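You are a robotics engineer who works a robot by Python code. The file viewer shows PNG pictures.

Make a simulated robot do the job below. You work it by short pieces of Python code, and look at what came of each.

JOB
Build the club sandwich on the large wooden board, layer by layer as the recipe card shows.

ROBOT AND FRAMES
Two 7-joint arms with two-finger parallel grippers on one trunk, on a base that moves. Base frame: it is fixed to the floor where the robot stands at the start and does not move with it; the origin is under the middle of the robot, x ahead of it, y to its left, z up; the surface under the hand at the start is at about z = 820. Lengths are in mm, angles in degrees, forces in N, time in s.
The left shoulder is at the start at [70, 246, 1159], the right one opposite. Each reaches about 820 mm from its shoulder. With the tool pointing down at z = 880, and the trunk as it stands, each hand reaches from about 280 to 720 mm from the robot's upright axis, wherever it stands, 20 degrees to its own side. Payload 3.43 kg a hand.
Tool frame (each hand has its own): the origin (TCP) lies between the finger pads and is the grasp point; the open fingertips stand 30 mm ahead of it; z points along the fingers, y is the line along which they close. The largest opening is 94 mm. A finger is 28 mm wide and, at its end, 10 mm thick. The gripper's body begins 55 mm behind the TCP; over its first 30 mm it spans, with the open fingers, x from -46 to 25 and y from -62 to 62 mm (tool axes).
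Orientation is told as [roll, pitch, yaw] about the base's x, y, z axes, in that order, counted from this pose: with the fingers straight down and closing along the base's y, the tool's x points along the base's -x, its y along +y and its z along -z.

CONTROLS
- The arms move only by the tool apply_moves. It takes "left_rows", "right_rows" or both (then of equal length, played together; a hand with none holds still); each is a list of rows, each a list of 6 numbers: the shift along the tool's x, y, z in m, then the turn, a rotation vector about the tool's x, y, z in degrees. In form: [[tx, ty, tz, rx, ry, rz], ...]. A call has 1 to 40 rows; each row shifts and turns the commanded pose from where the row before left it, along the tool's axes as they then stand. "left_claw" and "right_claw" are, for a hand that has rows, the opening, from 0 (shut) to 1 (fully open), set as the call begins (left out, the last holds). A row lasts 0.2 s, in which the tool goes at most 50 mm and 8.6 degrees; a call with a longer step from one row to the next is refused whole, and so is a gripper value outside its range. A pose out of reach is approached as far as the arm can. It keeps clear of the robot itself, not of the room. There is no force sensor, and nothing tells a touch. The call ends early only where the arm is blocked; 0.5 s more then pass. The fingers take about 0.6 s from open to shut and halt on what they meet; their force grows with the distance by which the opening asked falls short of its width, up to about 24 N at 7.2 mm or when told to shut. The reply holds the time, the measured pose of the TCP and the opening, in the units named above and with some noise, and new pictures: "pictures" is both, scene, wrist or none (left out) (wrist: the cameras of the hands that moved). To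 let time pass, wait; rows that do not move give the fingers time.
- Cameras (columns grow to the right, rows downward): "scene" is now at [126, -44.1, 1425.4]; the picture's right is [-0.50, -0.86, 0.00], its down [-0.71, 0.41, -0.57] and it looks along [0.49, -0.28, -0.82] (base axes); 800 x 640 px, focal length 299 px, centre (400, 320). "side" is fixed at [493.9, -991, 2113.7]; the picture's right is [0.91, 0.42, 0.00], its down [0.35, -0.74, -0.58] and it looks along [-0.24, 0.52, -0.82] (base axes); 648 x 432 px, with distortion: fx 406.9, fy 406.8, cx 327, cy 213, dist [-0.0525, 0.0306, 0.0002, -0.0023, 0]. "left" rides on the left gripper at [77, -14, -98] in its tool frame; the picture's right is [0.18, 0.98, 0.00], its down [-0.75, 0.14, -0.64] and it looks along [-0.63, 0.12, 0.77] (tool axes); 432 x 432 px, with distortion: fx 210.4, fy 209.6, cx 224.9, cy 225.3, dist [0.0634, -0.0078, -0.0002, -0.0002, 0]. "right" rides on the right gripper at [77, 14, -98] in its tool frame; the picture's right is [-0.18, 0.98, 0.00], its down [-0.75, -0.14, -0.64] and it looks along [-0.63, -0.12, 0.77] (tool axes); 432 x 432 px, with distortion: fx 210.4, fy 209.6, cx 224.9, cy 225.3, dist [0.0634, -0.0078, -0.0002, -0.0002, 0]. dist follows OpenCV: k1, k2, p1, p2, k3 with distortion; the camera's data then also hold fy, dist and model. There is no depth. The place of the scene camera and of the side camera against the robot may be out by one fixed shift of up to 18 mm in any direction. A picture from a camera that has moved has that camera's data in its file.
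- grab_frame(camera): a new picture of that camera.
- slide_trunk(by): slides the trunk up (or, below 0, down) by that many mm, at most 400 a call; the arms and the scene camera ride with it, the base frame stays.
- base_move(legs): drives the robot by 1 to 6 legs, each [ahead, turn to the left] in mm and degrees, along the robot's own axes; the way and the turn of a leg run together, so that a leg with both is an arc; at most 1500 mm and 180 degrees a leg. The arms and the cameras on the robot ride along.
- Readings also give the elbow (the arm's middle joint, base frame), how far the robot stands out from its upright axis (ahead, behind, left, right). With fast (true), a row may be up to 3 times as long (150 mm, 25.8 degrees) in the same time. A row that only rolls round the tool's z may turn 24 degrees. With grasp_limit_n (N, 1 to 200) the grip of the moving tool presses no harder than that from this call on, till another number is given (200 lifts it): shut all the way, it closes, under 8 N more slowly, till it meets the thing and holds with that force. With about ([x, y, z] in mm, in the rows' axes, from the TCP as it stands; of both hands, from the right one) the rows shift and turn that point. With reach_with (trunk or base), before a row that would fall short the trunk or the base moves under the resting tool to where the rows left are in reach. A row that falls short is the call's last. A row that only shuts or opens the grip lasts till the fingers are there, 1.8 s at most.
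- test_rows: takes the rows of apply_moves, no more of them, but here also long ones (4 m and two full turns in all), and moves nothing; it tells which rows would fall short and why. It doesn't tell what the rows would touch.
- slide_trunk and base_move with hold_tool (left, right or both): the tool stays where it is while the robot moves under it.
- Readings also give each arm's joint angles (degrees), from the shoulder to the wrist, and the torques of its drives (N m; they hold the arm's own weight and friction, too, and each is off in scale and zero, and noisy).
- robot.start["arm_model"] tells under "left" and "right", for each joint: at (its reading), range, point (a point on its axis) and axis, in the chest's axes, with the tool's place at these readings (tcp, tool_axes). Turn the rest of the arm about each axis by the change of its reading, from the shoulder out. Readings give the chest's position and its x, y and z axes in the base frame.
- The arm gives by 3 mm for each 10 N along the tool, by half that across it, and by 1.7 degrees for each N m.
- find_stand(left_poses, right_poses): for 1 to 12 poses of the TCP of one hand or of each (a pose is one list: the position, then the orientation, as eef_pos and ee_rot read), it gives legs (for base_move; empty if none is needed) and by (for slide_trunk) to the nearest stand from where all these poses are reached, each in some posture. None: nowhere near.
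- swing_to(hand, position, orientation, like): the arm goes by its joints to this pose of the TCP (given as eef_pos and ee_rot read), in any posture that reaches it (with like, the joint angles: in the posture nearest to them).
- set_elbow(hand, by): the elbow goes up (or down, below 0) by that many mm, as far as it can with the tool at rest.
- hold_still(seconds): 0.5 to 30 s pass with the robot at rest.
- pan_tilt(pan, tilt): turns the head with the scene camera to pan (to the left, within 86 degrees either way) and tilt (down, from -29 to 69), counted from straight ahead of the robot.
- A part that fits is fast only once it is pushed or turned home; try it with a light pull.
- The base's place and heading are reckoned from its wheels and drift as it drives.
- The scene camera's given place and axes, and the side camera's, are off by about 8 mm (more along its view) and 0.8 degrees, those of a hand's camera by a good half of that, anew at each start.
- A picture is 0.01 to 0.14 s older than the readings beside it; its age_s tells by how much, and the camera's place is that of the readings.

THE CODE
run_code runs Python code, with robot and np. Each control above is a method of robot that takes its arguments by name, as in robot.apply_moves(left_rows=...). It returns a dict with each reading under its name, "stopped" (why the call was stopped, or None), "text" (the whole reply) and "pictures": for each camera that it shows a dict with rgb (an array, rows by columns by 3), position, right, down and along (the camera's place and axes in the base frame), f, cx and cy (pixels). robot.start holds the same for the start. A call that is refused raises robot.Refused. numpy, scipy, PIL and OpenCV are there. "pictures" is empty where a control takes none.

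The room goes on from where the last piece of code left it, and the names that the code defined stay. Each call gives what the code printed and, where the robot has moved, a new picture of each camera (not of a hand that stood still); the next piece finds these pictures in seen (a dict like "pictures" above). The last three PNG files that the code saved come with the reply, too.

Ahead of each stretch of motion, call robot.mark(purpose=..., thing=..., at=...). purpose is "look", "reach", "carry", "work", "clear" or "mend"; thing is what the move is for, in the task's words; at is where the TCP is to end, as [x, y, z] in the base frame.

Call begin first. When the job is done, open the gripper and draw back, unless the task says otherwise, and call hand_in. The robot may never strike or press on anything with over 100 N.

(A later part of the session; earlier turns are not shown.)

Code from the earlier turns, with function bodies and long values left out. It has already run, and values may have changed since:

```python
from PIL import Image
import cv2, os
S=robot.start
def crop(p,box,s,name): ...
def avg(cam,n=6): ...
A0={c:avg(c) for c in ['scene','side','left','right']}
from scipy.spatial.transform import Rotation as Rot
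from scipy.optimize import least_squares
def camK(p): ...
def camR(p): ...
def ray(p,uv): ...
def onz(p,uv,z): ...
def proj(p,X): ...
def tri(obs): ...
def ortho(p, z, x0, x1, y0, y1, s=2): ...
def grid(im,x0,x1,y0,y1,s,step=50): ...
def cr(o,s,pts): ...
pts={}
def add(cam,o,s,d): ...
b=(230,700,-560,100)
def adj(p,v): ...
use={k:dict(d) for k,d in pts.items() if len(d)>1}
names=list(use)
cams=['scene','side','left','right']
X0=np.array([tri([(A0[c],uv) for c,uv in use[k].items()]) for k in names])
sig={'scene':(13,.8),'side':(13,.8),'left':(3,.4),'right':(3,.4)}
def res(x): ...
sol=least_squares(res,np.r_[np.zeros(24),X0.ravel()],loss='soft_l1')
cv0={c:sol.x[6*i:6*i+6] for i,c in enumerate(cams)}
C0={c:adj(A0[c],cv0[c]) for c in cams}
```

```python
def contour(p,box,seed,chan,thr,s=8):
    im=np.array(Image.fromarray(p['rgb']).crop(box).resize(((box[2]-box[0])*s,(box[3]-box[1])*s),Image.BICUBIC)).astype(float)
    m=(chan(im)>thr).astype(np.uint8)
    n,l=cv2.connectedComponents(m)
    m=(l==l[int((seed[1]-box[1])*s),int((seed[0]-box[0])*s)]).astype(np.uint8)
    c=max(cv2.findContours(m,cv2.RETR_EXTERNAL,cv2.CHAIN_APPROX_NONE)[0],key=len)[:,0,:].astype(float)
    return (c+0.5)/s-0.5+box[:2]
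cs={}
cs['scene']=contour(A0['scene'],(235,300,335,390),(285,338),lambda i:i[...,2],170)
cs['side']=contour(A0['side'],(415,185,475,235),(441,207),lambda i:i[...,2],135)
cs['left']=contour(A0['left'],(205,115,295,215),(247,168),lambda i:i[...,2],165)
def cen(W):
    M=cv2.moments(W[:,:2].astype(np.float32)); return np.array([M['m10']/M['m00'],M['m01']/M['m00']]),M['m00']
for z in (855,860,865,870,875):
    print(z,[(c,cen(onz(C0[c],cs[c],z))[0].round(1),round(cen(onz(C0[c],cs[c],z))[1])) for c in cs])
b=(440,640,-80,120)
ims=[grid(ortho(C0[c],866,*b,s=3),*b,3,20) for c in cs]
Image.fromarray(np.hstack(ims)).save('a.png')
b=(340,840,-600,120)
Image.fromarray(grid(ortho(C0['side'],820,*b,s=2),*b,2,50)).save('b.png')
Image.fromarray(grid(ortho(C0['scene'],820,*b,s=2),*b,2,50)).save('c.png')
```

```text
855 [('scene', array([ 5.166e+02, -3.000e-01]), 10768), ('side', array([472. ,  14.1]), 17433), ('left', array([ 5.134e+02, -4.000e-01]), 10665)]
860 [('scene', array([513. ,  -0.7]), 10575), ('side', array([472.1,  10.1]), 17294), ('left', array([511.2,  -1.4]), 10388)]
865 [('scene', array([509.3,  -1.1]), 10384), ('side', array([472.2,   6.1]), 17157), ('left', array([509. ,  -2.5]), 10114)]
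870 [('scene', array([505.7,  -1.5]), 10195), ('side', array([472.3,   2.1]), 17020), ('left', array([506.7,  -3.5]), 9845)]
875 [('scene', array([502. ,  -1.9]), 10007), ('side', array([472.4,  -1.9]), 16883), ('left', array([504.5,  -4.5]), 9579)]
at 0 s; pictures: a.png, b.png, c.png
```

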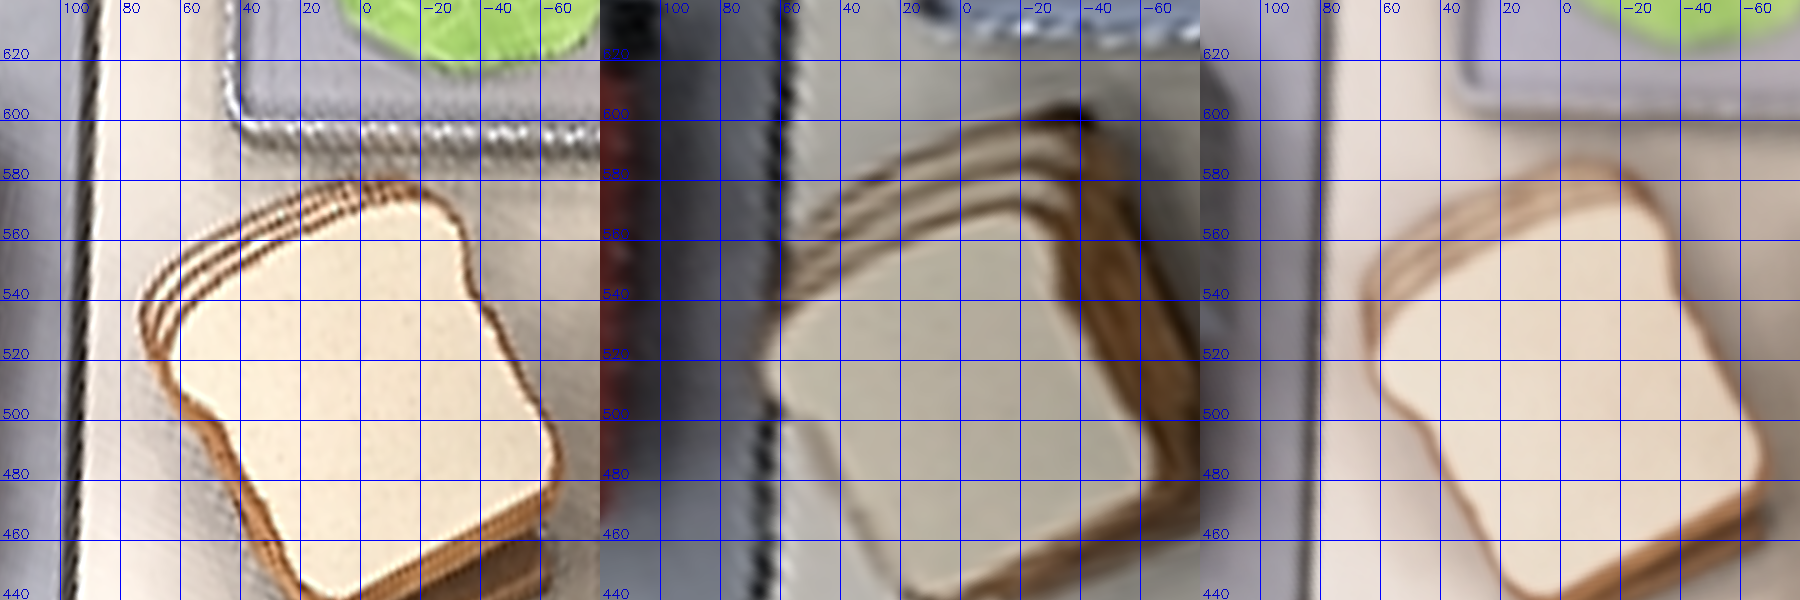

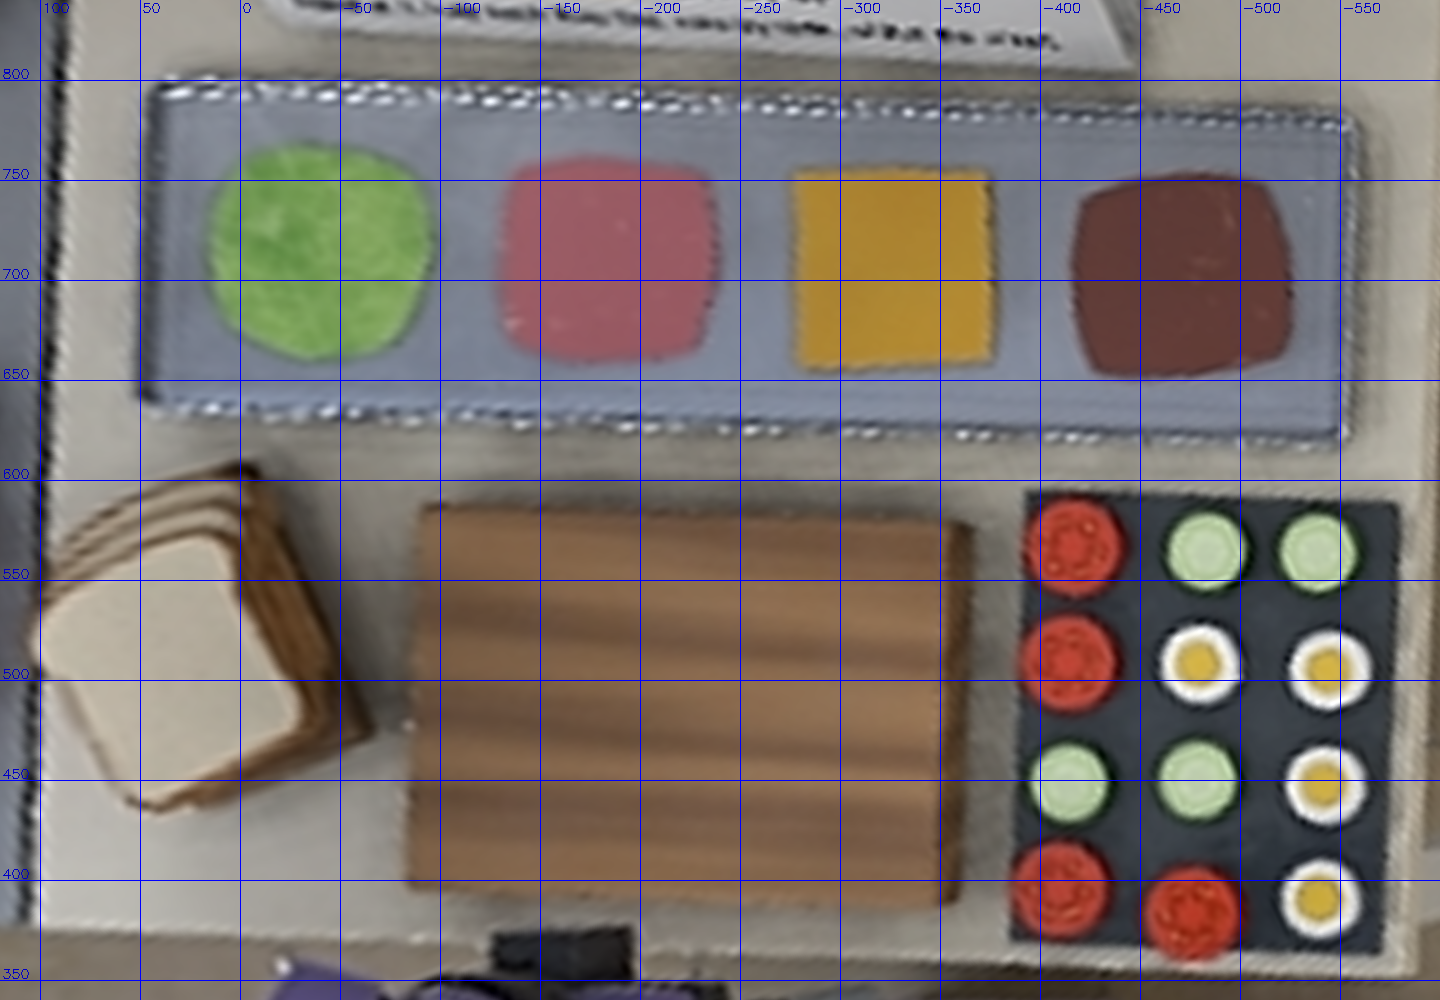

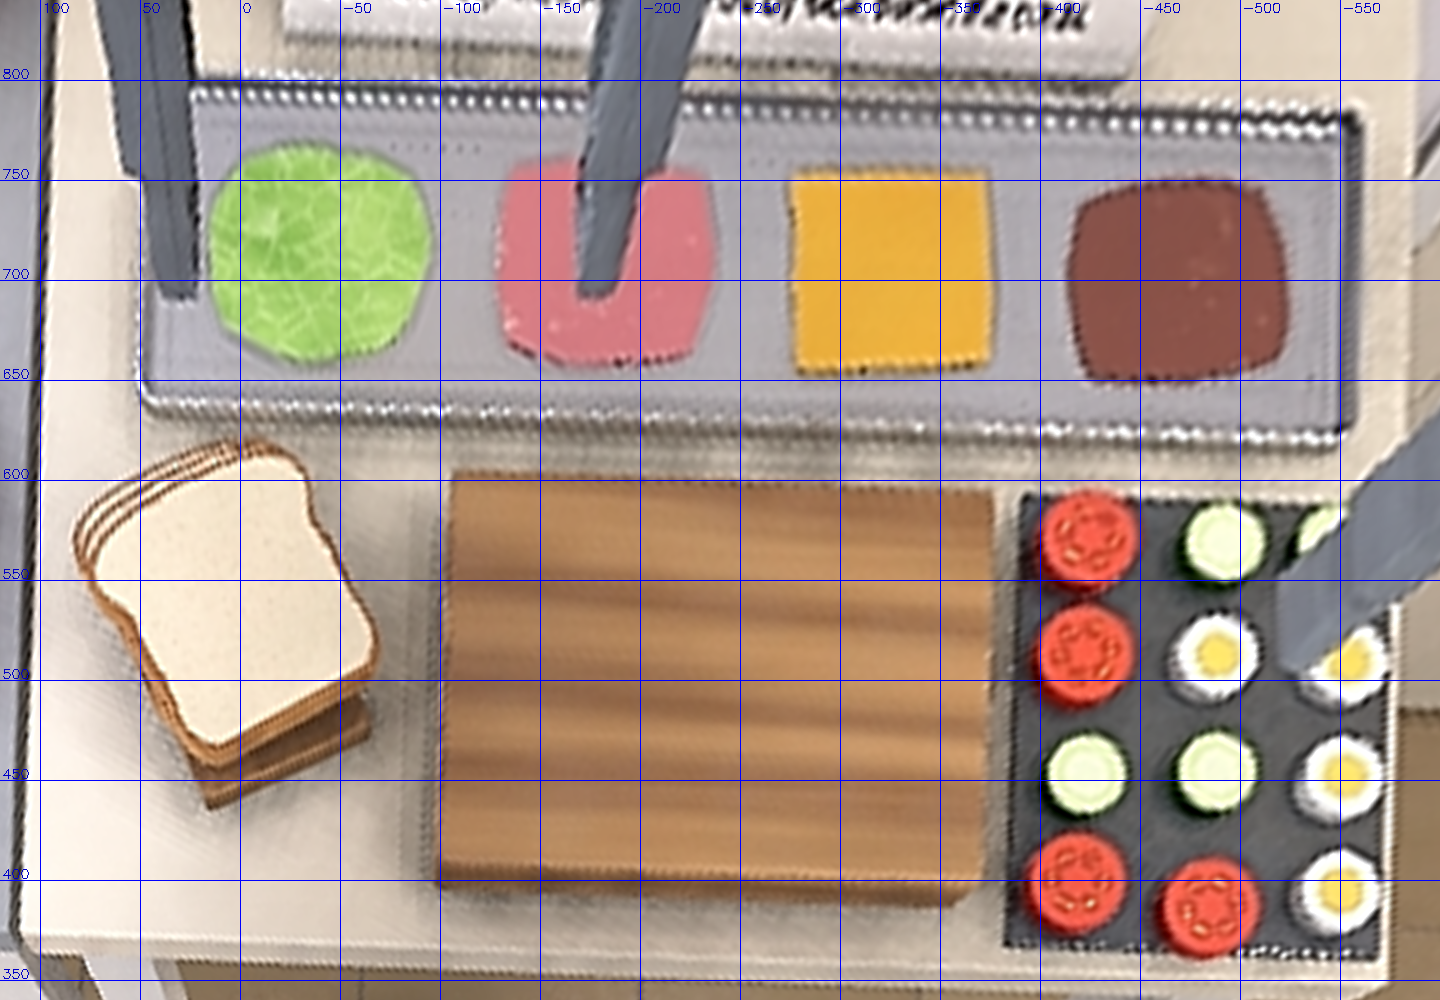

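```python
def orthoR(p,z,c,ang,L,W,s):
    a=np.radians(ang); u=np.array([np.cos(a),np.sin(a)]); v=np.array([-np.sin(a),np.cos(a)])
    us=np.arange(L,-L,-1/s); vs=np.arange(W,-W,-1/s)
    U,V=np.meshgrid(us,vs,indexing='ij')
    XY=np.array(c[:2])+U[...,None]*u+V[...,None]*v
    uv=proj(p,np.c_[XY.reshape(-1,2),np.full(U.size,z)]).reshape(U.shape+(2,)).astype(np.float32)
    return cv2.remap(p['rgb'],uv[...,0],uv[...,1],cv2.INTER_CUBIC)
def ticks(im,L,W,s,step=10):
    im=im.copy()
    for u in range(-int(L//step)*step,int(L)+1,step):
        for v in range(-int(W//step)*step,int(W)+1,step):
            cv2.circle(im,(int((W-v)*s),int((L-u)*s)),2 if (u==0 or v==0) else 1,(0,0,255),-1)
        cv2.putText(im,str(u),(1,int((L-u)*s)+4),0,0.35,(0,0,200),1)
    for v in range(-int(W//20)*20,int(W)+1,20): cv2.putText(im,str(v),(int((W-v)*s)-8,10),0,0.35,(0,0,200),1)
    return im
ims=[ticks(orthoR(C0[c],868,(507,-2),25,100,70,4.2),100,70,4.2) for c in ['scene','side','left']]
Image.fromarray(np.hstack(ims)).save('a.png')
for c in ['scene','left']:
    W=onz(C0[c],cs[c],868)[:,:2]-(507,-2); a=np.radians(25)
    u=W@[np.cos(a),np.sin(a)]; v=W@[-np.sin(a),np.cos(a)]
    print(c,u.min(),u.max())
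    for uu in range(-50,55,10):
        m=abs(u-uu)<1
        print(uu,v[m].min().round(1),v[m].max().round(1),(v[m].max()-v[m].min()).round(1))
Image.fromarray(cv2.resize(A0['scene']['rgb'][150:480,180:560],None,fx=3,fy=3,interpolation=cv2.INTER_CUBIC)).save('b.png')
```

```text
scene -57.72014049894591 56.91600990830523
-50 -43.2 43.7 86.8
-40 -48.7 46.0 94.7
-30 -48.5 45.4 93.9
-20 -47.1 44.8 91.9
-10 -46.8 46.5 93.3
0 -47.5 47.1 94.6
10 -45.4 46.7 92.1
20 -44.8 50.6 95.4
30 -48.7 54.9 103.6
40 -49.9 53.4 103.2
50 -43.4 41.6 85.1
left -56.88267762977824 55.49836207444828
-50 -44.9 40.6 85.4
-40 -50.2 43.1 93.2
-30 -49.5 42.7 92.1
-20 -48.3 42.5 90.8
-10 -47.6 44.2 91.8
0 -47.9 44.5 92.5
10 -46.4 44.4 90.8
20 -46.5 49.2 95.7
30 -50.0 52.9 102.9
40 -50.5 50.0 100.6
50 -43.6 36.9 80.5
at 0 s; pictures: a.png, b.png
```

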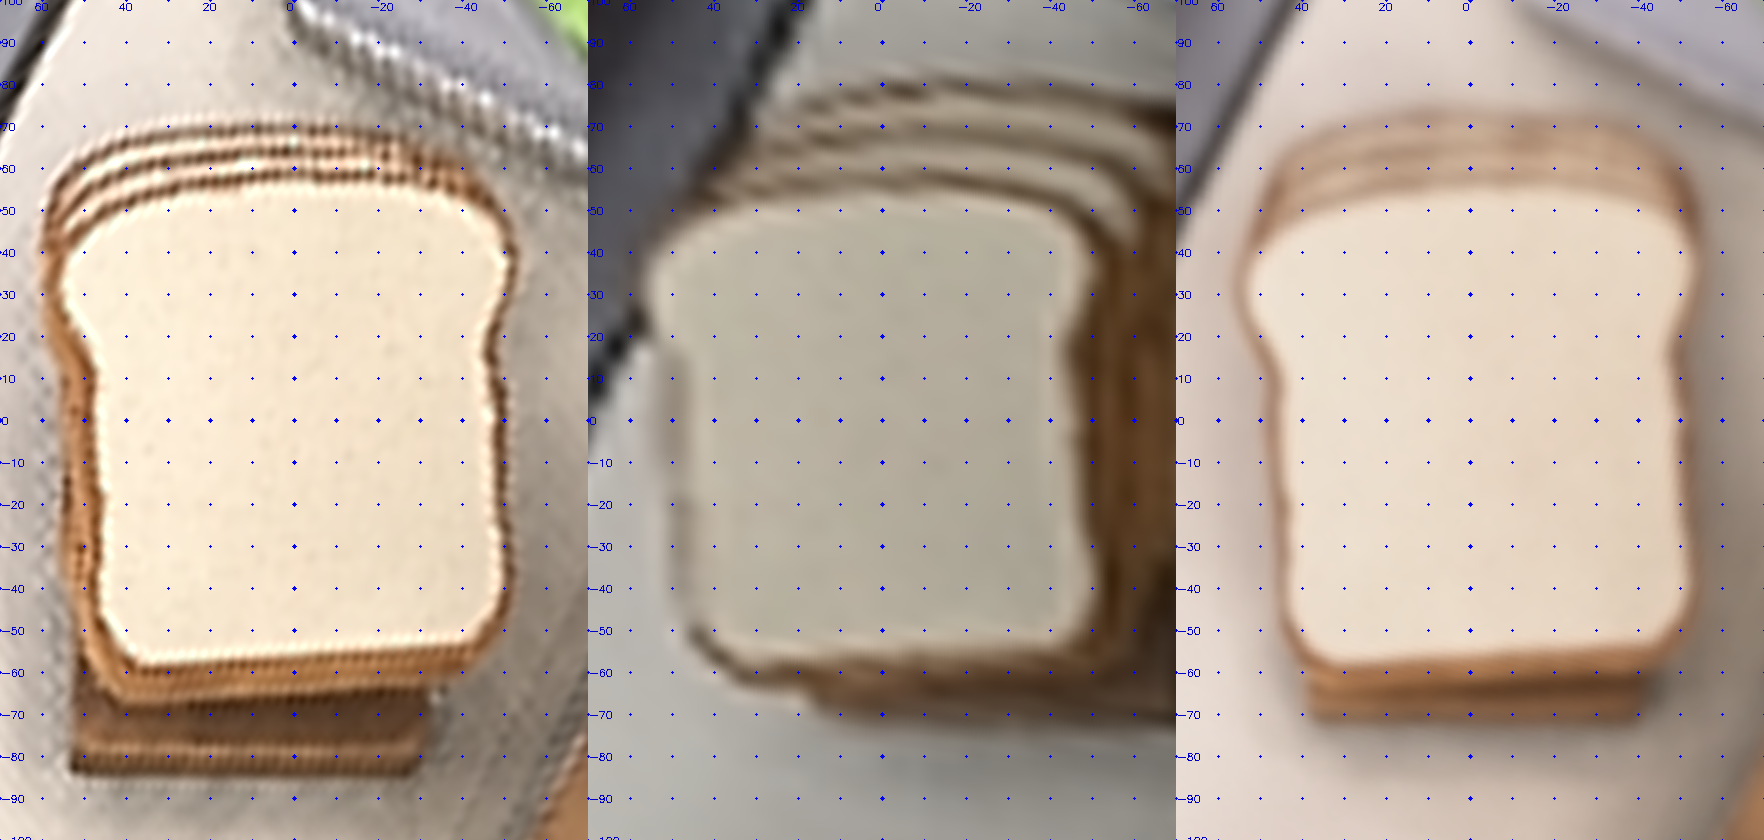

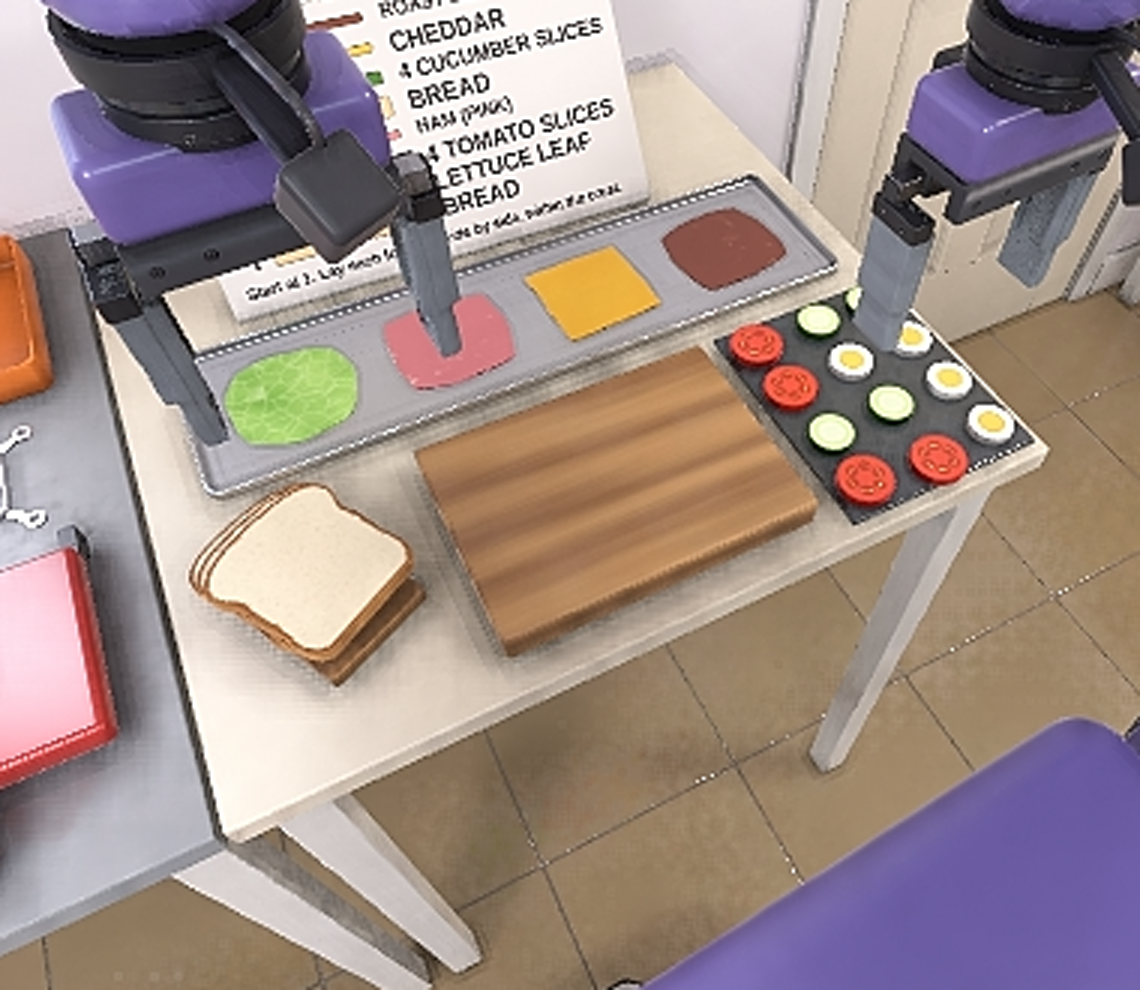

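```python
R0=np.diag([-1.,1,-1])
def Rm(rpy): return Rot.from_euler('xyz',rpy,degrees=True).as_matrix()@R0
def rpy(R): return Rot.from_matrix(R@R0.T).as_euler('xyz',degrees=True)
def planeview(p,o,ax_r,ax_c,rr,cc,s):
    rs=np.arange(rr[0],rr[1],1/s); c_=np.arange(cc[0],cc[1],1/s)
    Rr,Cc=np.meshgrid(rs,c_,indexing='ij')
    X=np.array(o)+Rr[...,None]*ax_r+Cc[...,None]*ax_c
    uv=proj(p,X.reshape(-1,3)).reshape(Rr.shape+(2,)).astype(np.float32)
    im=cv2.remap(p['rgb'],uv[...,0],uv[...,1],cv2.INTER_CUBIC)
    for r in range(int(np.ceil(rr[0]/10)*10),int(rr[1]),10):
        cv2.putText(im,str(r),(1,int((r-rr[0])*s)+4),0,0.4,(255,0,0),1)
        for c in range(int(np.ceil(cc[0]/10)*10),int(cc[1]),10):
            cv2.circle(im,(int((c-cc[0])*s),int((r-rr[0])*s)),2,(255,0,0),-1)
    for c in range(int(np.ceil(cc[0]/10)*10),int(cc[1]),10): cv2.putText(im,str(c),(int((c-cc[0])*s)-8,12),0,0.4,(255,0,0),1)
    return im
ims=[]
for h in ['left','right']:
    R=Rm(S[h+'_ee_rot']); o=np.array(S[h+'_eef_pos'])
    print(h,((A0[h]['position']-o)@R).round(1))
    ims.append(planeview(C0[h],o+14*R[:,0],R[:,2],R[:,1],(-50,50),(-85,85),6))
Image.fromarray(np.vstack(ims)).save('a.png')
crop(A0['scene'],(190,170,350,310),7,'b.png')
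crop(A0['scene'],(450,170,570,280),8,'c.png')
for uv in [(332,470),(316,480),(456,405),(392,479),(335,512)]: print(uv,onz(C0['scene'],uv,0).round(0))
for uv in [(348,385),(275,245),(300,283),(338,290),(362,265),(365,235)]: print('side',uv,onz(C0['side'],uv,0).round(0),onz(C0['side'],uv,250).round(0))
```

```text
left [ 77.1 -14.3 -96. ]
right [ 77.   14.5 -95.9]
(332, 470) [402.  87.   0.]
(316, 480) [400. 159.   0.]
(456, 405) [ 368. -536.    0.]
(392, 479) [ 246. -117.    0.]
(335, 512) [257. 135.   0.]
side (348, 385) [ 395. -559.    0.] [ 407. -611.  250.]
side (275, 245) [-319.  -12.    0.] [-223. -128.  250.]
side (300, 283) [ -70. -170.    0.] [  -3. -267.  250.]
side (338, 290) [ 143. -119.    0.] [ 185. -222.  250.]
side (362, 265) [206.  82.   0.] [240. -45. 250.]
side (365, 235) [145. 280.   0.] [186. 129. 250.]
at 0 s; pictures: a.png, b.png, c.png
```

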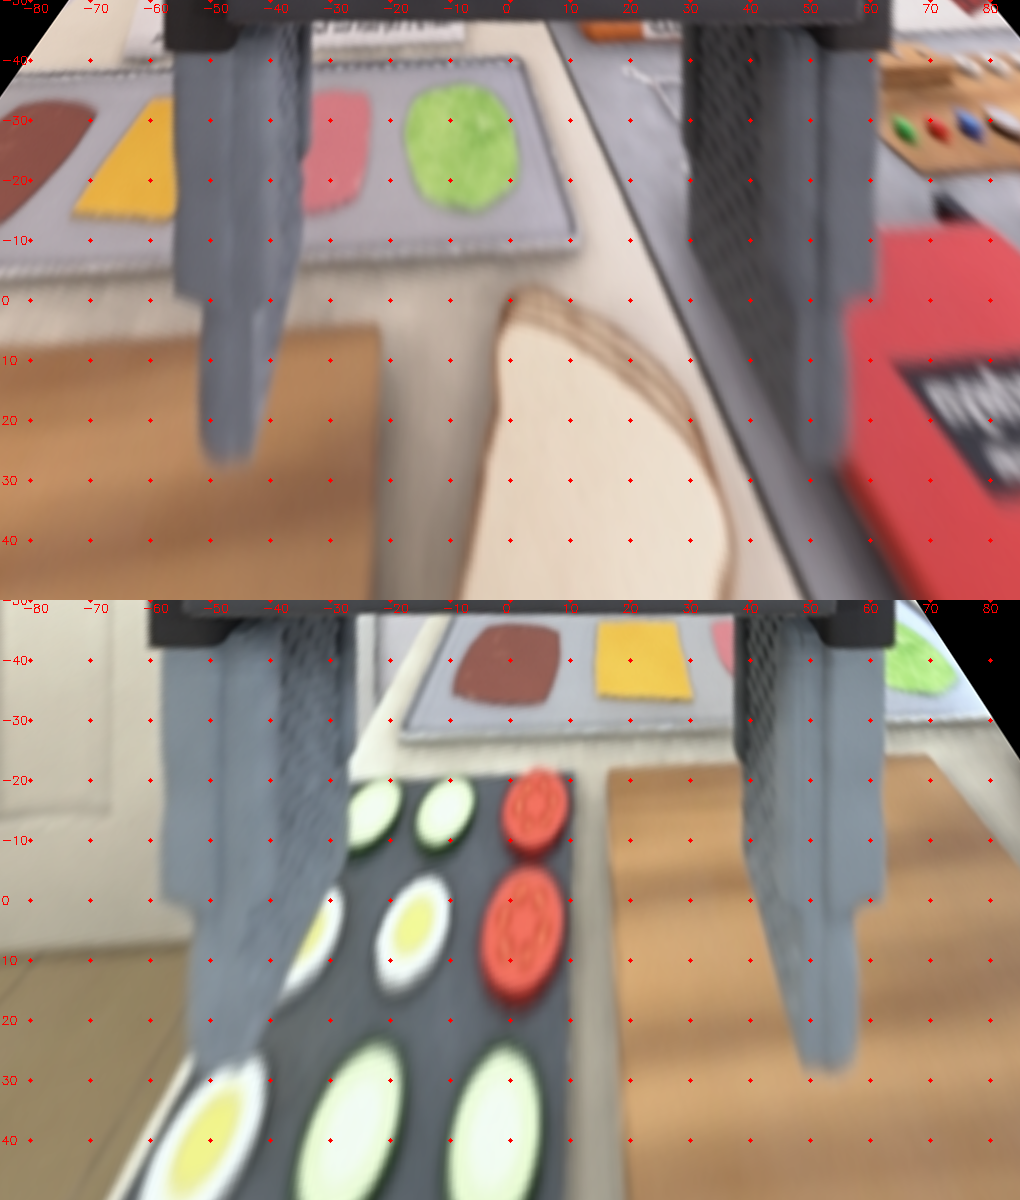

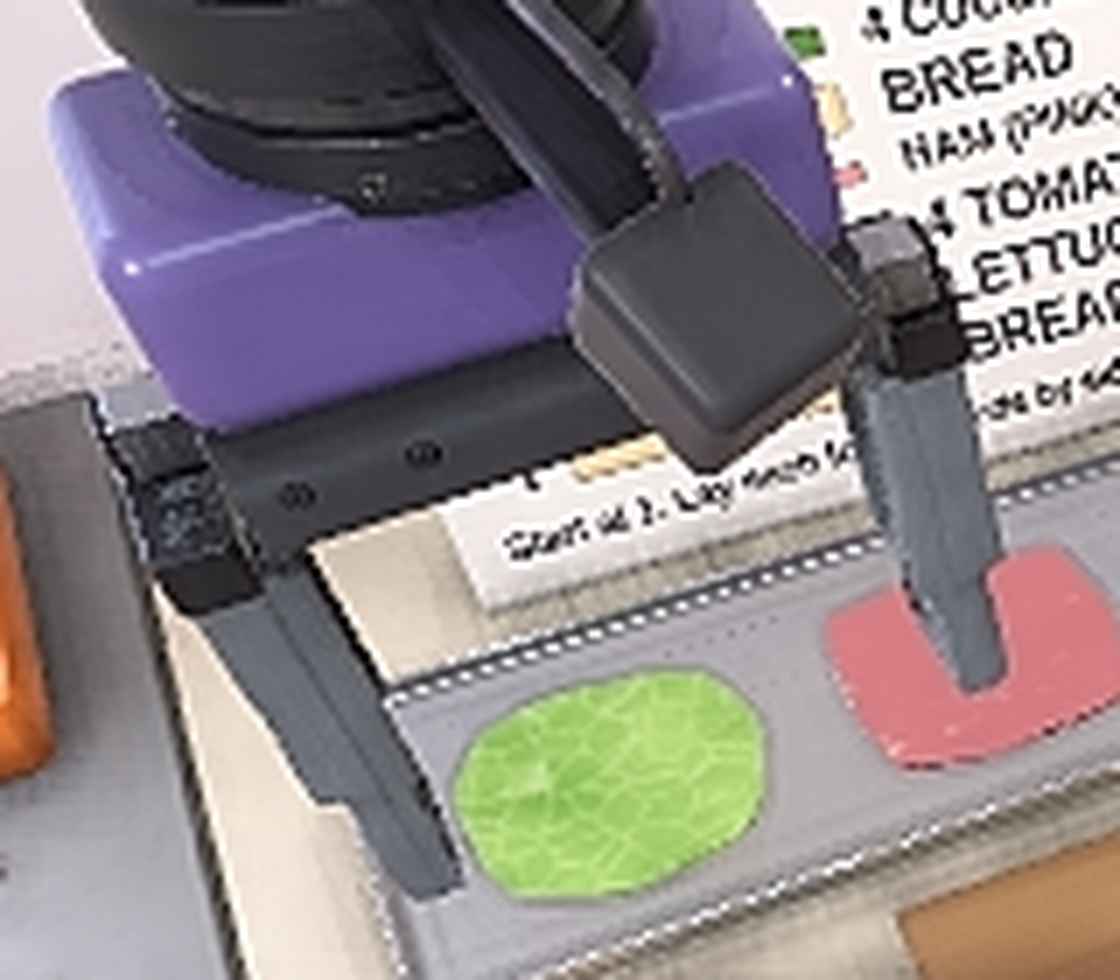

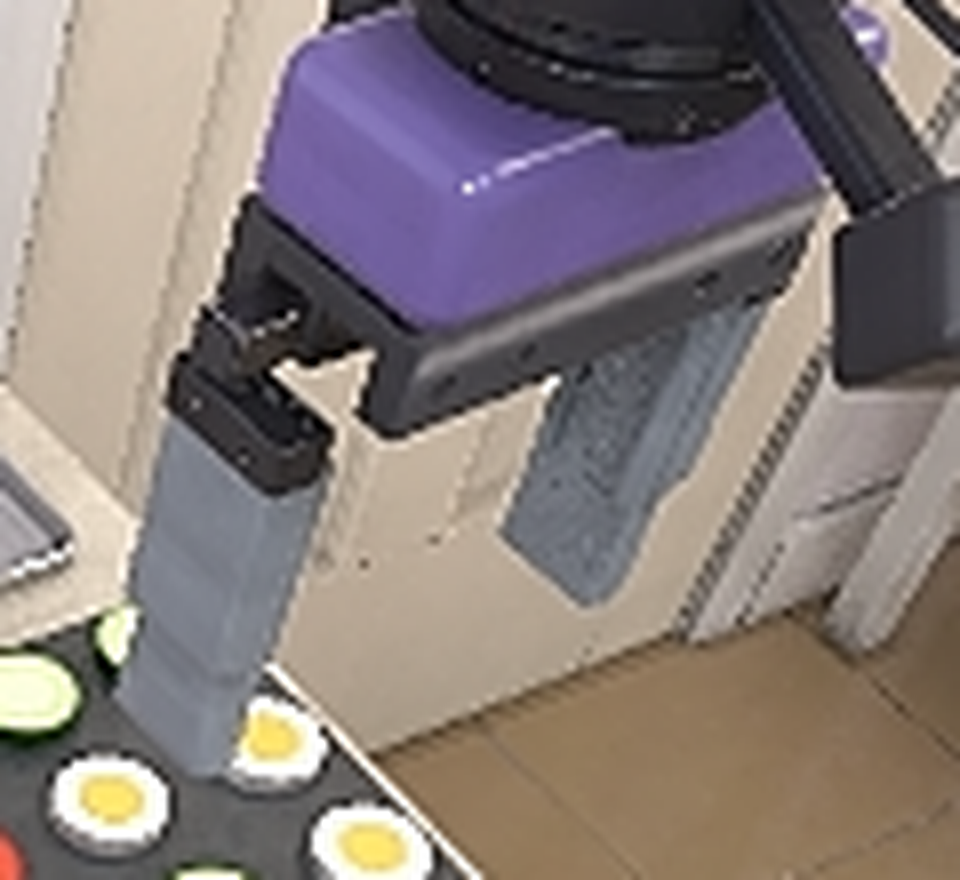

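```python
r=robot.find_stand(left_poses=[[480,70,885,0,0,25],[487,-150,875,0,0,0],[714,-40,850,0,0,0],[487,-232,900,0,0,0]],
  right_poses=[[702,-471,850,0,0,0],[705,-326,850,0,0,0],[710,-183,850,0,0,0],[540,-70,885,0,0,25],[396,-413,852,0,0,45],[391,-542,852,0,0,-45],[563,-545,852,0,0,45],[487,-232,900,0,0,0]])
print(r if not isinstance(r,dict) else {k:v for k,v in r.items() if k!='pictures'})
ps=[]
for i in range(12):
    g=robot.grab_frame(camera='left'); 
    if i==0: print(g.keys()); print(g['text'])
    ps.append(np.r_[g['pictures']['left']['position'], g.get('left_eef_pos',[0,0,0]), g.get('left_ee_rot',[0,0,0])])
print(np.mean(ps,0).round(2),np.std(ps,0).round(2))
```

```text
{'stopped': None, 'text': 'legs: None\nby: None', 'legs': None, 'by': None}
dict_keys(['stopped', 'text', 'taken', 'pictures'])
taken
[ 341.5  -78.6 1236.1    0.     0.     0.     0.     0.     0. ] [0. 0. 0. 0. 0. 0. 0. 0. 0.]
at 0 s; pictures: scene, side
```

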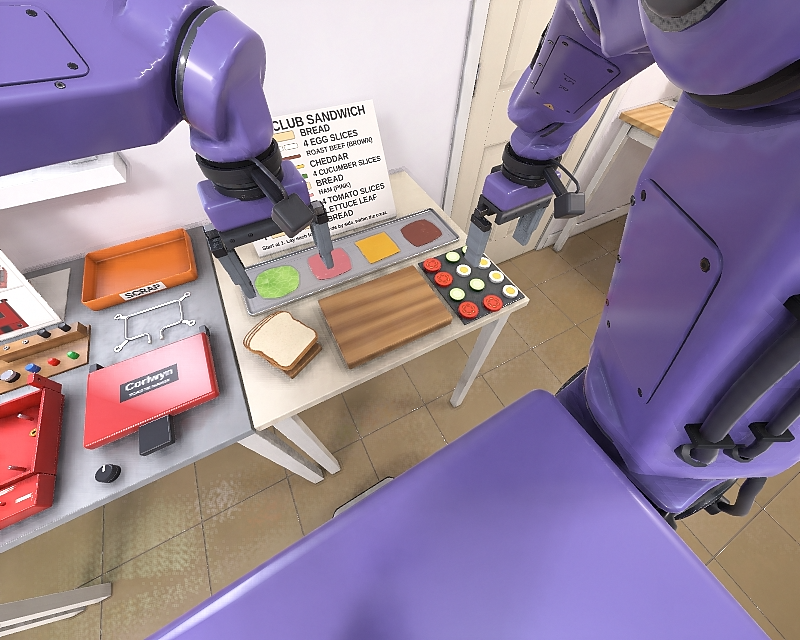

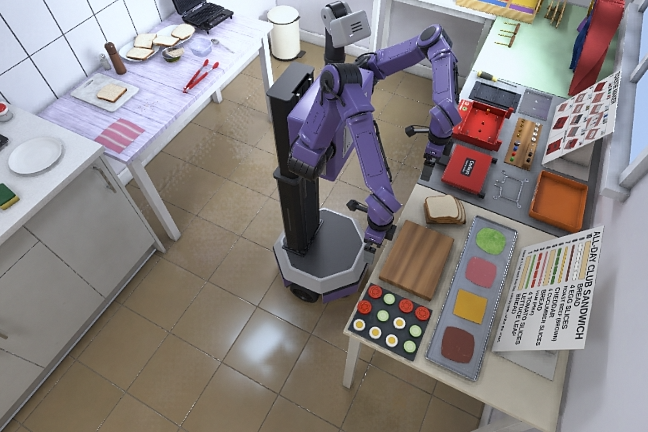

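```python
AM=S['arm_model']
def fk(h,q,full=False):
    m=AM[h]; R=np.eye(3); t=np.zeros(3); Ps=[];As=[]
    for i in range(7):
        a=np.array(m['axis'][i]); a=a/np.linalg.norm(a); p=np.array(m['point'][i])
        Ps.append(R@p+t); As.append(R@a)
        Ri=Rot.from_rotvec(a*np.radians(q[i]-m['at'][i])).as_matrix()
        t=R@(p-Ri@p)+t; R=R@Ri
    P=R@np.array(m['tcp'])+t; RR=R@np.array(m['tool_axes']).T
    return (P,RR,np.array(Ps),np.array(As)) if full else (P,RR)
def ik(h,P,R,q0,chest,it=80):
    lo,hi=np.array(AM[h]['range']).T; q=np.array(q0,float); P=np.array(P)-chest
    for k in range(it):
        p,r,Ps,As=fk(h,q,True)
        e=np.r_[(P-p)/200,Rot.from_matrix(R@r.T).as_rotvec()]
        if np.linalg.norm(e)<1e-3: break
        J=np.vstack([np.cross(As,p-Ps).T/200,As.T])
        w=np.ones(7)
        for _ in range(2):
            Jw=J*w; dq=w*(Jw.T@np.linalg.solve(Jw@Jw.T+1e-3*np.eye(6),e))
            w[((q<=lo+1e-6)&(dq<0))|((q>=hi-1e-6)&(dq>0))]=0
        dq=np.degrees(dq); dq*=min(1,15/max(1e-9,abs(dq).max()))
        q=np.clip(q+dq,lo,hi)
    return q,np.linalg.norm(e)*200
T={'left':[[480,70,885,25],[487,-150,875,0],[714,-40,850,0],[487,-232,900,0]],
'right':[[702,-471,850,0],[705,-326,850,0],[710,-183,850,0],[714,-40,850,0],[540,-70,885,25],[487,-310,875,0],[396,-413,852,45],[391,-542,852,-45],[391,-542,852,45],[563,-545,852,45],[487,-232,900,0],[487,-232,900,45],[487,-232,900,-45]]}
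for d in (90,120):
  for h in T:
    for t in T[h]:
        q,e=ik(h,t[:3],Rm([0,0,t[3]]),AM[h]['at'],np.array([d,0,1159.4]))
        print(d,h,t,q.round(0),round(e,1),(fk(h,q,True)[2][3]+[d,0,1159]).round(0))
for lp,rp in [([[480,70,885,0,0,25]],[[702,-471,850,0,0,0]]),([[487,-150,875,0,0,0]],[[702,-471,850,0,0,0],[710,-183,850,0,0,0]]),([[487,-150,875,0,0,0],[714,-40,850,0,0,0]],[[702,-471,850,0,0,0],[710,-183,850,0,0,0]])]:
    print(robot.find_stand(left_poses=lp,right_poses=rp)['text'])
```

```text
90 left [480, 70, 885, 25] [113.  25.  53. 118.  80.  68. -90.] 0.0 [ 416.  349. 1250.]
90 left [487, -150, 875, 0] [ 103.  -15.   62.   78.   91.   74. -116.] 0.0 [ 429.  148. 1208.]
90 left [714, -40, 850, 0] [  81.  -23.   45.    7.  104.   91. -172.] 12.6 [ 412.  114. 1099.]
90 left [487, -232, 900, 0] [  82.  -23.   86.   58.   53.  101. -128.] 13.0 [ 412.  106. 1120.]
90 right [702, -471, 850, 0] [101.  12. -26.  45.  47. -70. -13.] 0.1 [ 440. -321. 1187.]
90 right [705, -326, 850, 0] [109.  -6. -24.  63.  48. -61.  -7.] 0.1 [ 443. -228. 1225.]
90 right [710, -183, 850, 0] [109. -21. -21.  62.  50. -62.   8.] 0.2 [ 429. -154. 1221.]
90 right [714, -40, 850, 0] [102. -23.  -2.  43.  27. -69.  37.] 0.1 [ 428. -136. 1187.]
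90 right [540, -70, 885, 25] [141. -23.  15. 105.  23. -36.  -1.] 0.0 [ 350. -127. 1345.]
90 right [487, -310, 875, 0] [140.  -9. -15. 124.  52. -28. -41.] 0.2 [ 366. -207. 1361.]
90 right [396, -413, 852, 45] [145.  18. -29. 132.  21. -12. -94.] 0.0 [ 336. -351. 1366.]
90 right [391, -542, 852, -45] [135.  22. -45. 114.  51. -31. -33.] 0.0 [ 358. -373. 1330.]
90 right [391, -542, 852, 45] [146.  32. -42. 114.  15. -25. -98.] 0.1 [ 310. -416. 1342.]
90 right [563, -545, 852, 45] [123.  25. -26.  81.  26. -47. -78.] 0.0 [ 389. -381. 1278.]
90 right [487, -232, 900, 0] [148. -22.  -6. 127.  58. -34. -29.] 0.1 [ 328. -139. 1371.]
90 right [487, -232, 900, 45] [148. -15.  -3. 127.  42. -29. -64.] 0.0 [ 332. -174. 1382.]
90 right [487, -232, 900, -45] [148. -23.  -6. 127.  59. -35.  16.] 0.0 [ 328. -136. 1369.]
120 left [480, 70, 885, 25] [115.  26.  53. 124.  78.  67. -84.] 0.0 [ 444.  351. 1255.]
120 left [487, -150, 875, 0] [ 105.  -14.   62.   84.   90.   72. -110.] 0.0 [ 458.  149. 1215.]
120 left [714, -40, 850, 0] [  90.  -11.   57.   38.   93.   83. -159.] 0.0 [ 469.  166. 1141.]
120 left [487, -232, 900, 0] [  79.  -23.   88.   63.   47.  105. -126.] 4.8 [ 440.  106. 1109.]
120 right [702, -471, 850, 0] [108.  10. -27.  59.  46. -62. -20.] 0.1 [ 467. -312. 1219.]
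120 right [705, -326, 850, 0] [114.  -8. -23.  74.  49. -55. -13.] 0.0 [ 465. -219. 1249.]
120 right [710, -183, 850, 0] [114. -23. -18.  73.  51. -56.   2.] 0.0 [ 448. -143. 1245.]
120 right [714, -40, 850, 0] [111. -23.   3.  58.  22. -60.  35.] 0.1 [ 450. -133. 1225.]
120 right [540, -70, 885, 25] [144. -22.  18. 112.  22. -32.  -1.] 0.0 [ 367. -127. 1357.]
120 right [487, -310, 875, 0] [143.  -7. -15. 130.  52. -23. -46.] 0.0 [ 387. -217. 1371.]
120 right [396, -413, 852, 45] [148.  21. -33. 136.  18.  -7. -98.] 0.0 [ 351. -364. 1371.]
120 right [391, -542, 852, -45] [139.  25. -48. 117.  49. -28. -38.] 0.1 [ 371. -386. 1338.]
120 right [391, -542, 852, 45] [ 150.   33.  -47.  117.   13.  -22. -101.] 0.0 [ 323. -423. 1348.]
120 right [563, -545, 852, 45] [127.  26. -28.  88.  24. -42. -81.] 0.0 [ 408. -386. 1293.]
120 right [487, -232, 900, 0] [151. -21.  -3. 133.  59. -30. -33.] 0.1 [ 347. -143. 1381.]
120 right [487, -232, 900, 45] [151. -14.  -1. 133.  43. -25. -67.] 0.0 [ 351. -178. 1392.]
120 right [487, -232, 900, -45] [151. -23.  -4. 133.  62. -32.  11.] 0.2 [ 346. -135. 1378.]
legs: [[0.0, -45.0], [212.1, 0.0], [0.0, 45.0]]
by: 0.0
legs: [[0.0, -45.0], [212.1, 0.0], [0.0, 60.0]]
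by: 0.0
legs: [[0.0, -45.0], [318.2, 0.0], [0.0, 60.0]]
by: 100.0
at 0 s; pictures: scene, side
```

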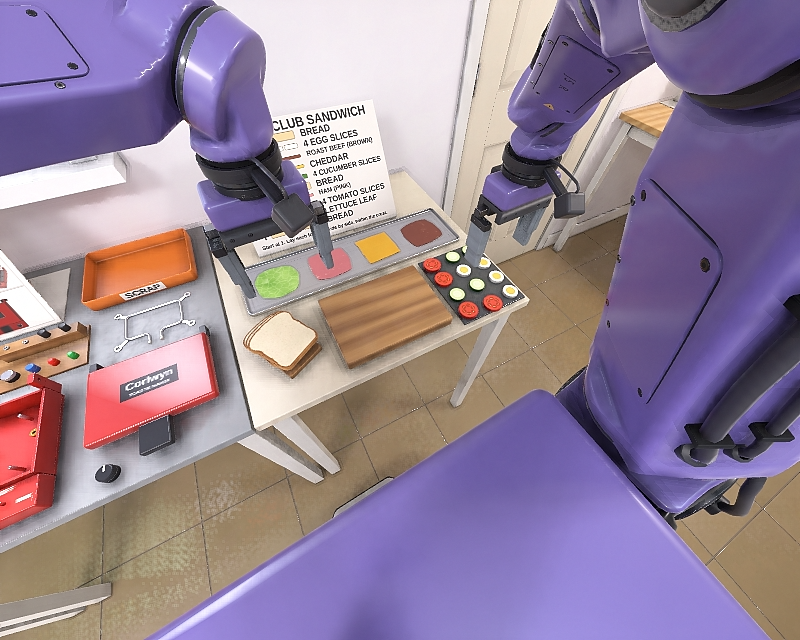

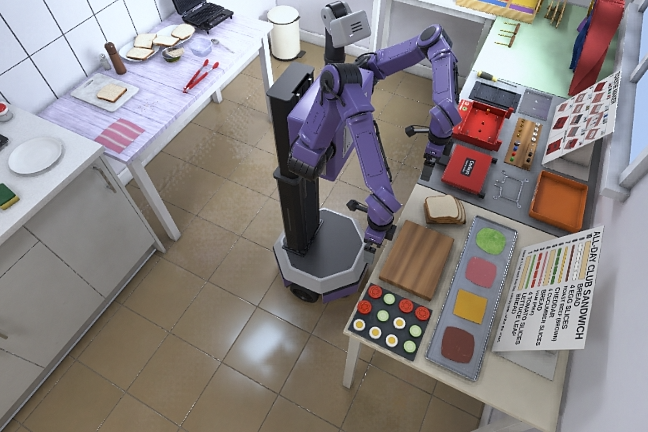

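```python
crop(A0['side'],(260,195,400,320),7,'a.png')
crop(A0['left'],(190,0,330,100),7,'b.png')
crop(A0['scene'],(260,400,420,530),6,'c.png')
from scipy.optimize import minimize
def bestik(h,P,R,base,n=7):
    # best joint margin over the elbow's swivel, near the present wrist branch
    bx,by,hd=base; Rb=Rot.from_euler('z',hd,degrees=True).as_matrix()
    Pl=Rb.T@(np.array(P)-[bx,by,1159.4]); Rl=Rb.T@R
    lo,hi=np.array(AM[h]['range']).T; out=[]
    for j3 in np.linspace(-40,40,n):
        q0=np.array(AM[h]['at']); q0[2]+=j3; q0[1]=10
        q,e=ik(h,Pl,Rl,q0,np.zeros(3))
        if e<0.5: out.append((min(np.minimum(q-lo,hi-q)),q))
    return max(out,key=lambda a:a[0]) if out else (-1,None)
T2=[('left',[480,70,885,25]),('left',[487,-150,875,0]),('left',[487,-150,950,0]),('left',[714,-40,850,0]),('left',[487,-220,900,0]),
('right',[702,-471,850,0]),('right',[710,-183,850,0]),('right',[714,-40,850,0]),('right',[560,-60,865,25]),('right',[540,-70,940,25]),('right',[396,-413,852,45]),('right',[487,-220,900,45]),('right',[487,-220,950,-45])]
for base in [(120,0,0),(110,-10,-8),(120,-50,0),(110,-80,0)]:
    print(base,[round(bestik(h,t[:3],Rm([0,0,t[3]]),base)[0]) for h,t in T2])
```

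```text
(120, 0, 0) [20, 12, 14, 13, 0, 37, 4, 0, 0, 0, 8, 11, 0]
(110, -10, -8) [14, 24, 26, 22, 11, 30, 1, 0, 0, 0, 13, 7, 0]
(120, -50, 0) [16, 21, 24, 16, 8, 31, 1, 0, 0, 0, 2, 8, 0]
(110, -80, 0) [15, 27, 30, 14, 14, 27, 1, 0, 0, 0, 2, 4, 0]
at 0 s; pictures: a.png, b.png, c.png
```

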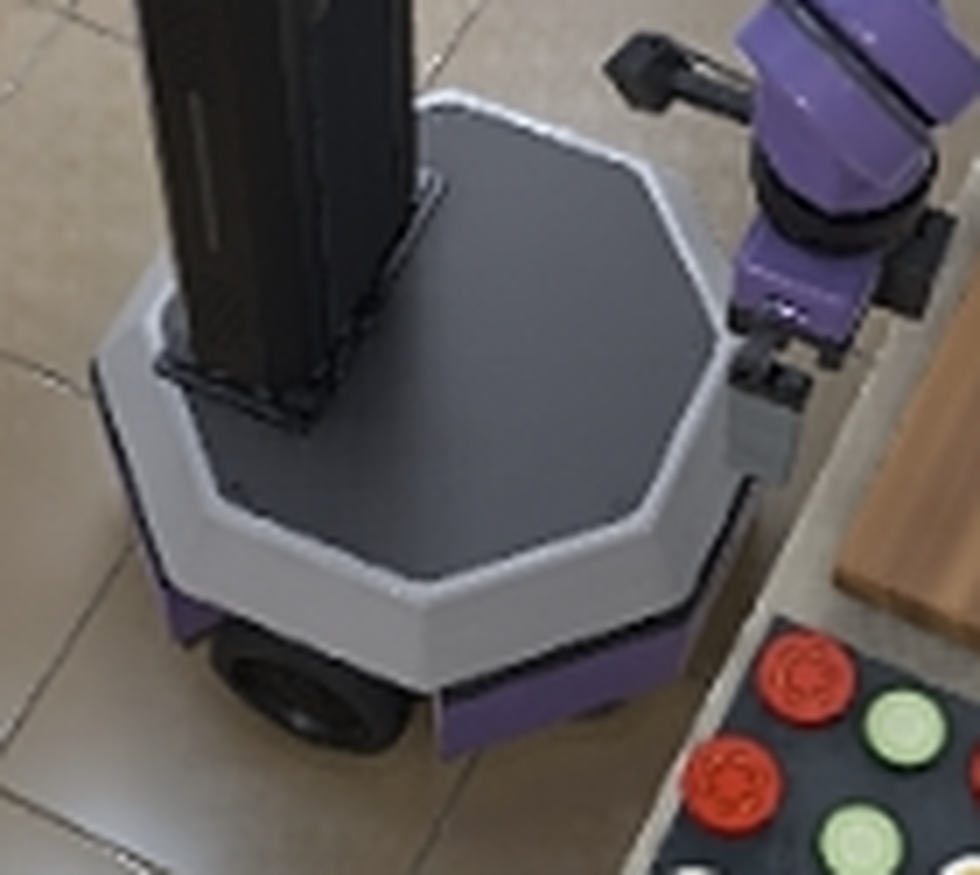

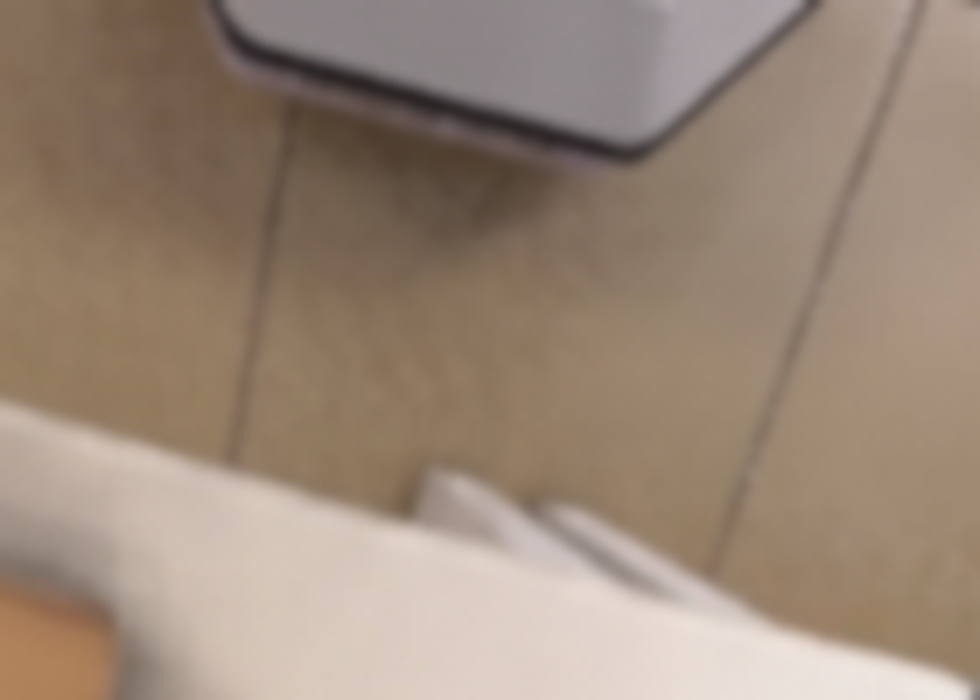

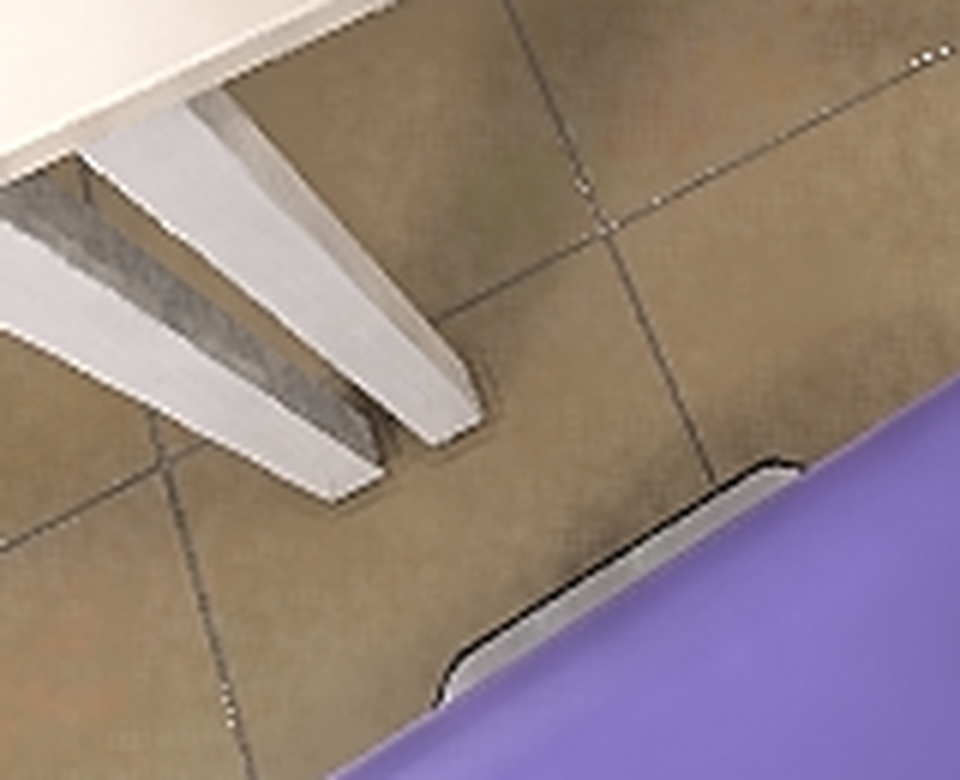

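```python
def sweep(h,P,R,base,dirn,n=14):
    bx,by,hd=base; Rb=Rot.from_euler('z',hd,degrees=True).as_matrix()
    Pl=Rb.T@(np.array(P)-[bx,by,1159.4]); Rl=Rb.T@R
    q,e=ik(h,Pl,Rl,AM[h]['at'],np.zeros(3))
    for k in range(n):
        p,r,Ps,As=fk(h,q,True)
        if k%2==0: print(h,q.round(0),round(e,1),(Rb@Ps[3]+[bx,by,1159]).round(0))
        J=np.vstack([np.cross(As,p-Ps).T/200,As.T]); nv=np.linalg.svd(J)[2][-1]
        nv*=np.sign(nv[2])*dirn
        q,e=ik(h,Pl,Rl,q+nv*14,np.zeros(3))
sweep('right',[550,-65,880],Rm([0,0,25]),(115,0,0),-1)
sweep('left',[487,-150,900],Rm([0,0,0]),(115,0,0),-1,8)
sweep('left',[487,-150,900],Rm([0,0,0]),(115,0,0),1,8)
print({k:v for k,v in robot.test_rows(right_rows=[[-0.08,0.32,0.2,0,0,-25]]).items() if k!='pictures'})
```

```text
right [141. -22.  17. 108.  20. -34.   1.] 0.0 [ 372. -127. 1348.]
right [141. -23.  17. 108.  21. -34.   0.] 0.0 [ 371. -125. 1347.]
right [141. -23.  17. 108.  21. -34.   0.] 0.0 [ 371. -125. 1347.]
right [141. -23.  17. 108.  21. -34.   0.] 0.0 [ 371. -125. 1347.]
right [141. -23.  17. 108.  21. -34.   0.] 0.0 [ 371. -125. 1347.]
right [141. -23.  17. 108.  21. -34.   0.] 0.0 [ 371. -125. 1347.]
right [141. -23.  17. 108.  21. -34.   0.] 0.0 [ 371. -125. 1347.]
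left [ 107.  -13.   64.   84.   91.   75. -112.] 0.0 [ 452.  154. 1229.]
left [ 118.  -19.   55.   84.  111.   64. -115.] 0.0 [ 426.  127. 1270.]
left [ 123.  -23.   51.   84.  122.   59. -118.] 0.0 [ 410.  112. 1285.]
left [ 123.  -23.   51.   84.  122.   59. -118.] 0.0 [ 410.  112. 1285.]
left [ 107.  -13.   64.   84.   91.   75. -112.] 0.0 [ 452.  154. 1229.]
left [  96.   -9.   74.   84.   72.   88. -114.] 0.0 [ 466.  173. 1179.]
left [  84.   -7.   84.   84.   54.  101. -120.] 0.0 [ 467.  183. 1128.]
left [  73.   -6.   93.   84.   35.  114. -128.] 0.0 [ 458.  184. 1079.]
{'stopped': None, 'text': "right hand would fall short: row 1 (row 1: the arm would meet the robot's body; short by 348.0 mm and 23.0 degrees; the last pose is in reach with the trunk moved by 100.0 mm; with reach_with the robot looks for a place from which the rows are in reach)", 'right hand would fall short': "row 1 (row 1: the arm would meet the robot's body; short by 348.0 mm and 23.0 degrees; the last pose is in reach with the trunk moved by 100.0 mm; with reach_with the robot looks for a place from which the rows are in reach)"}
at 0 s; pictures: scene, side
```

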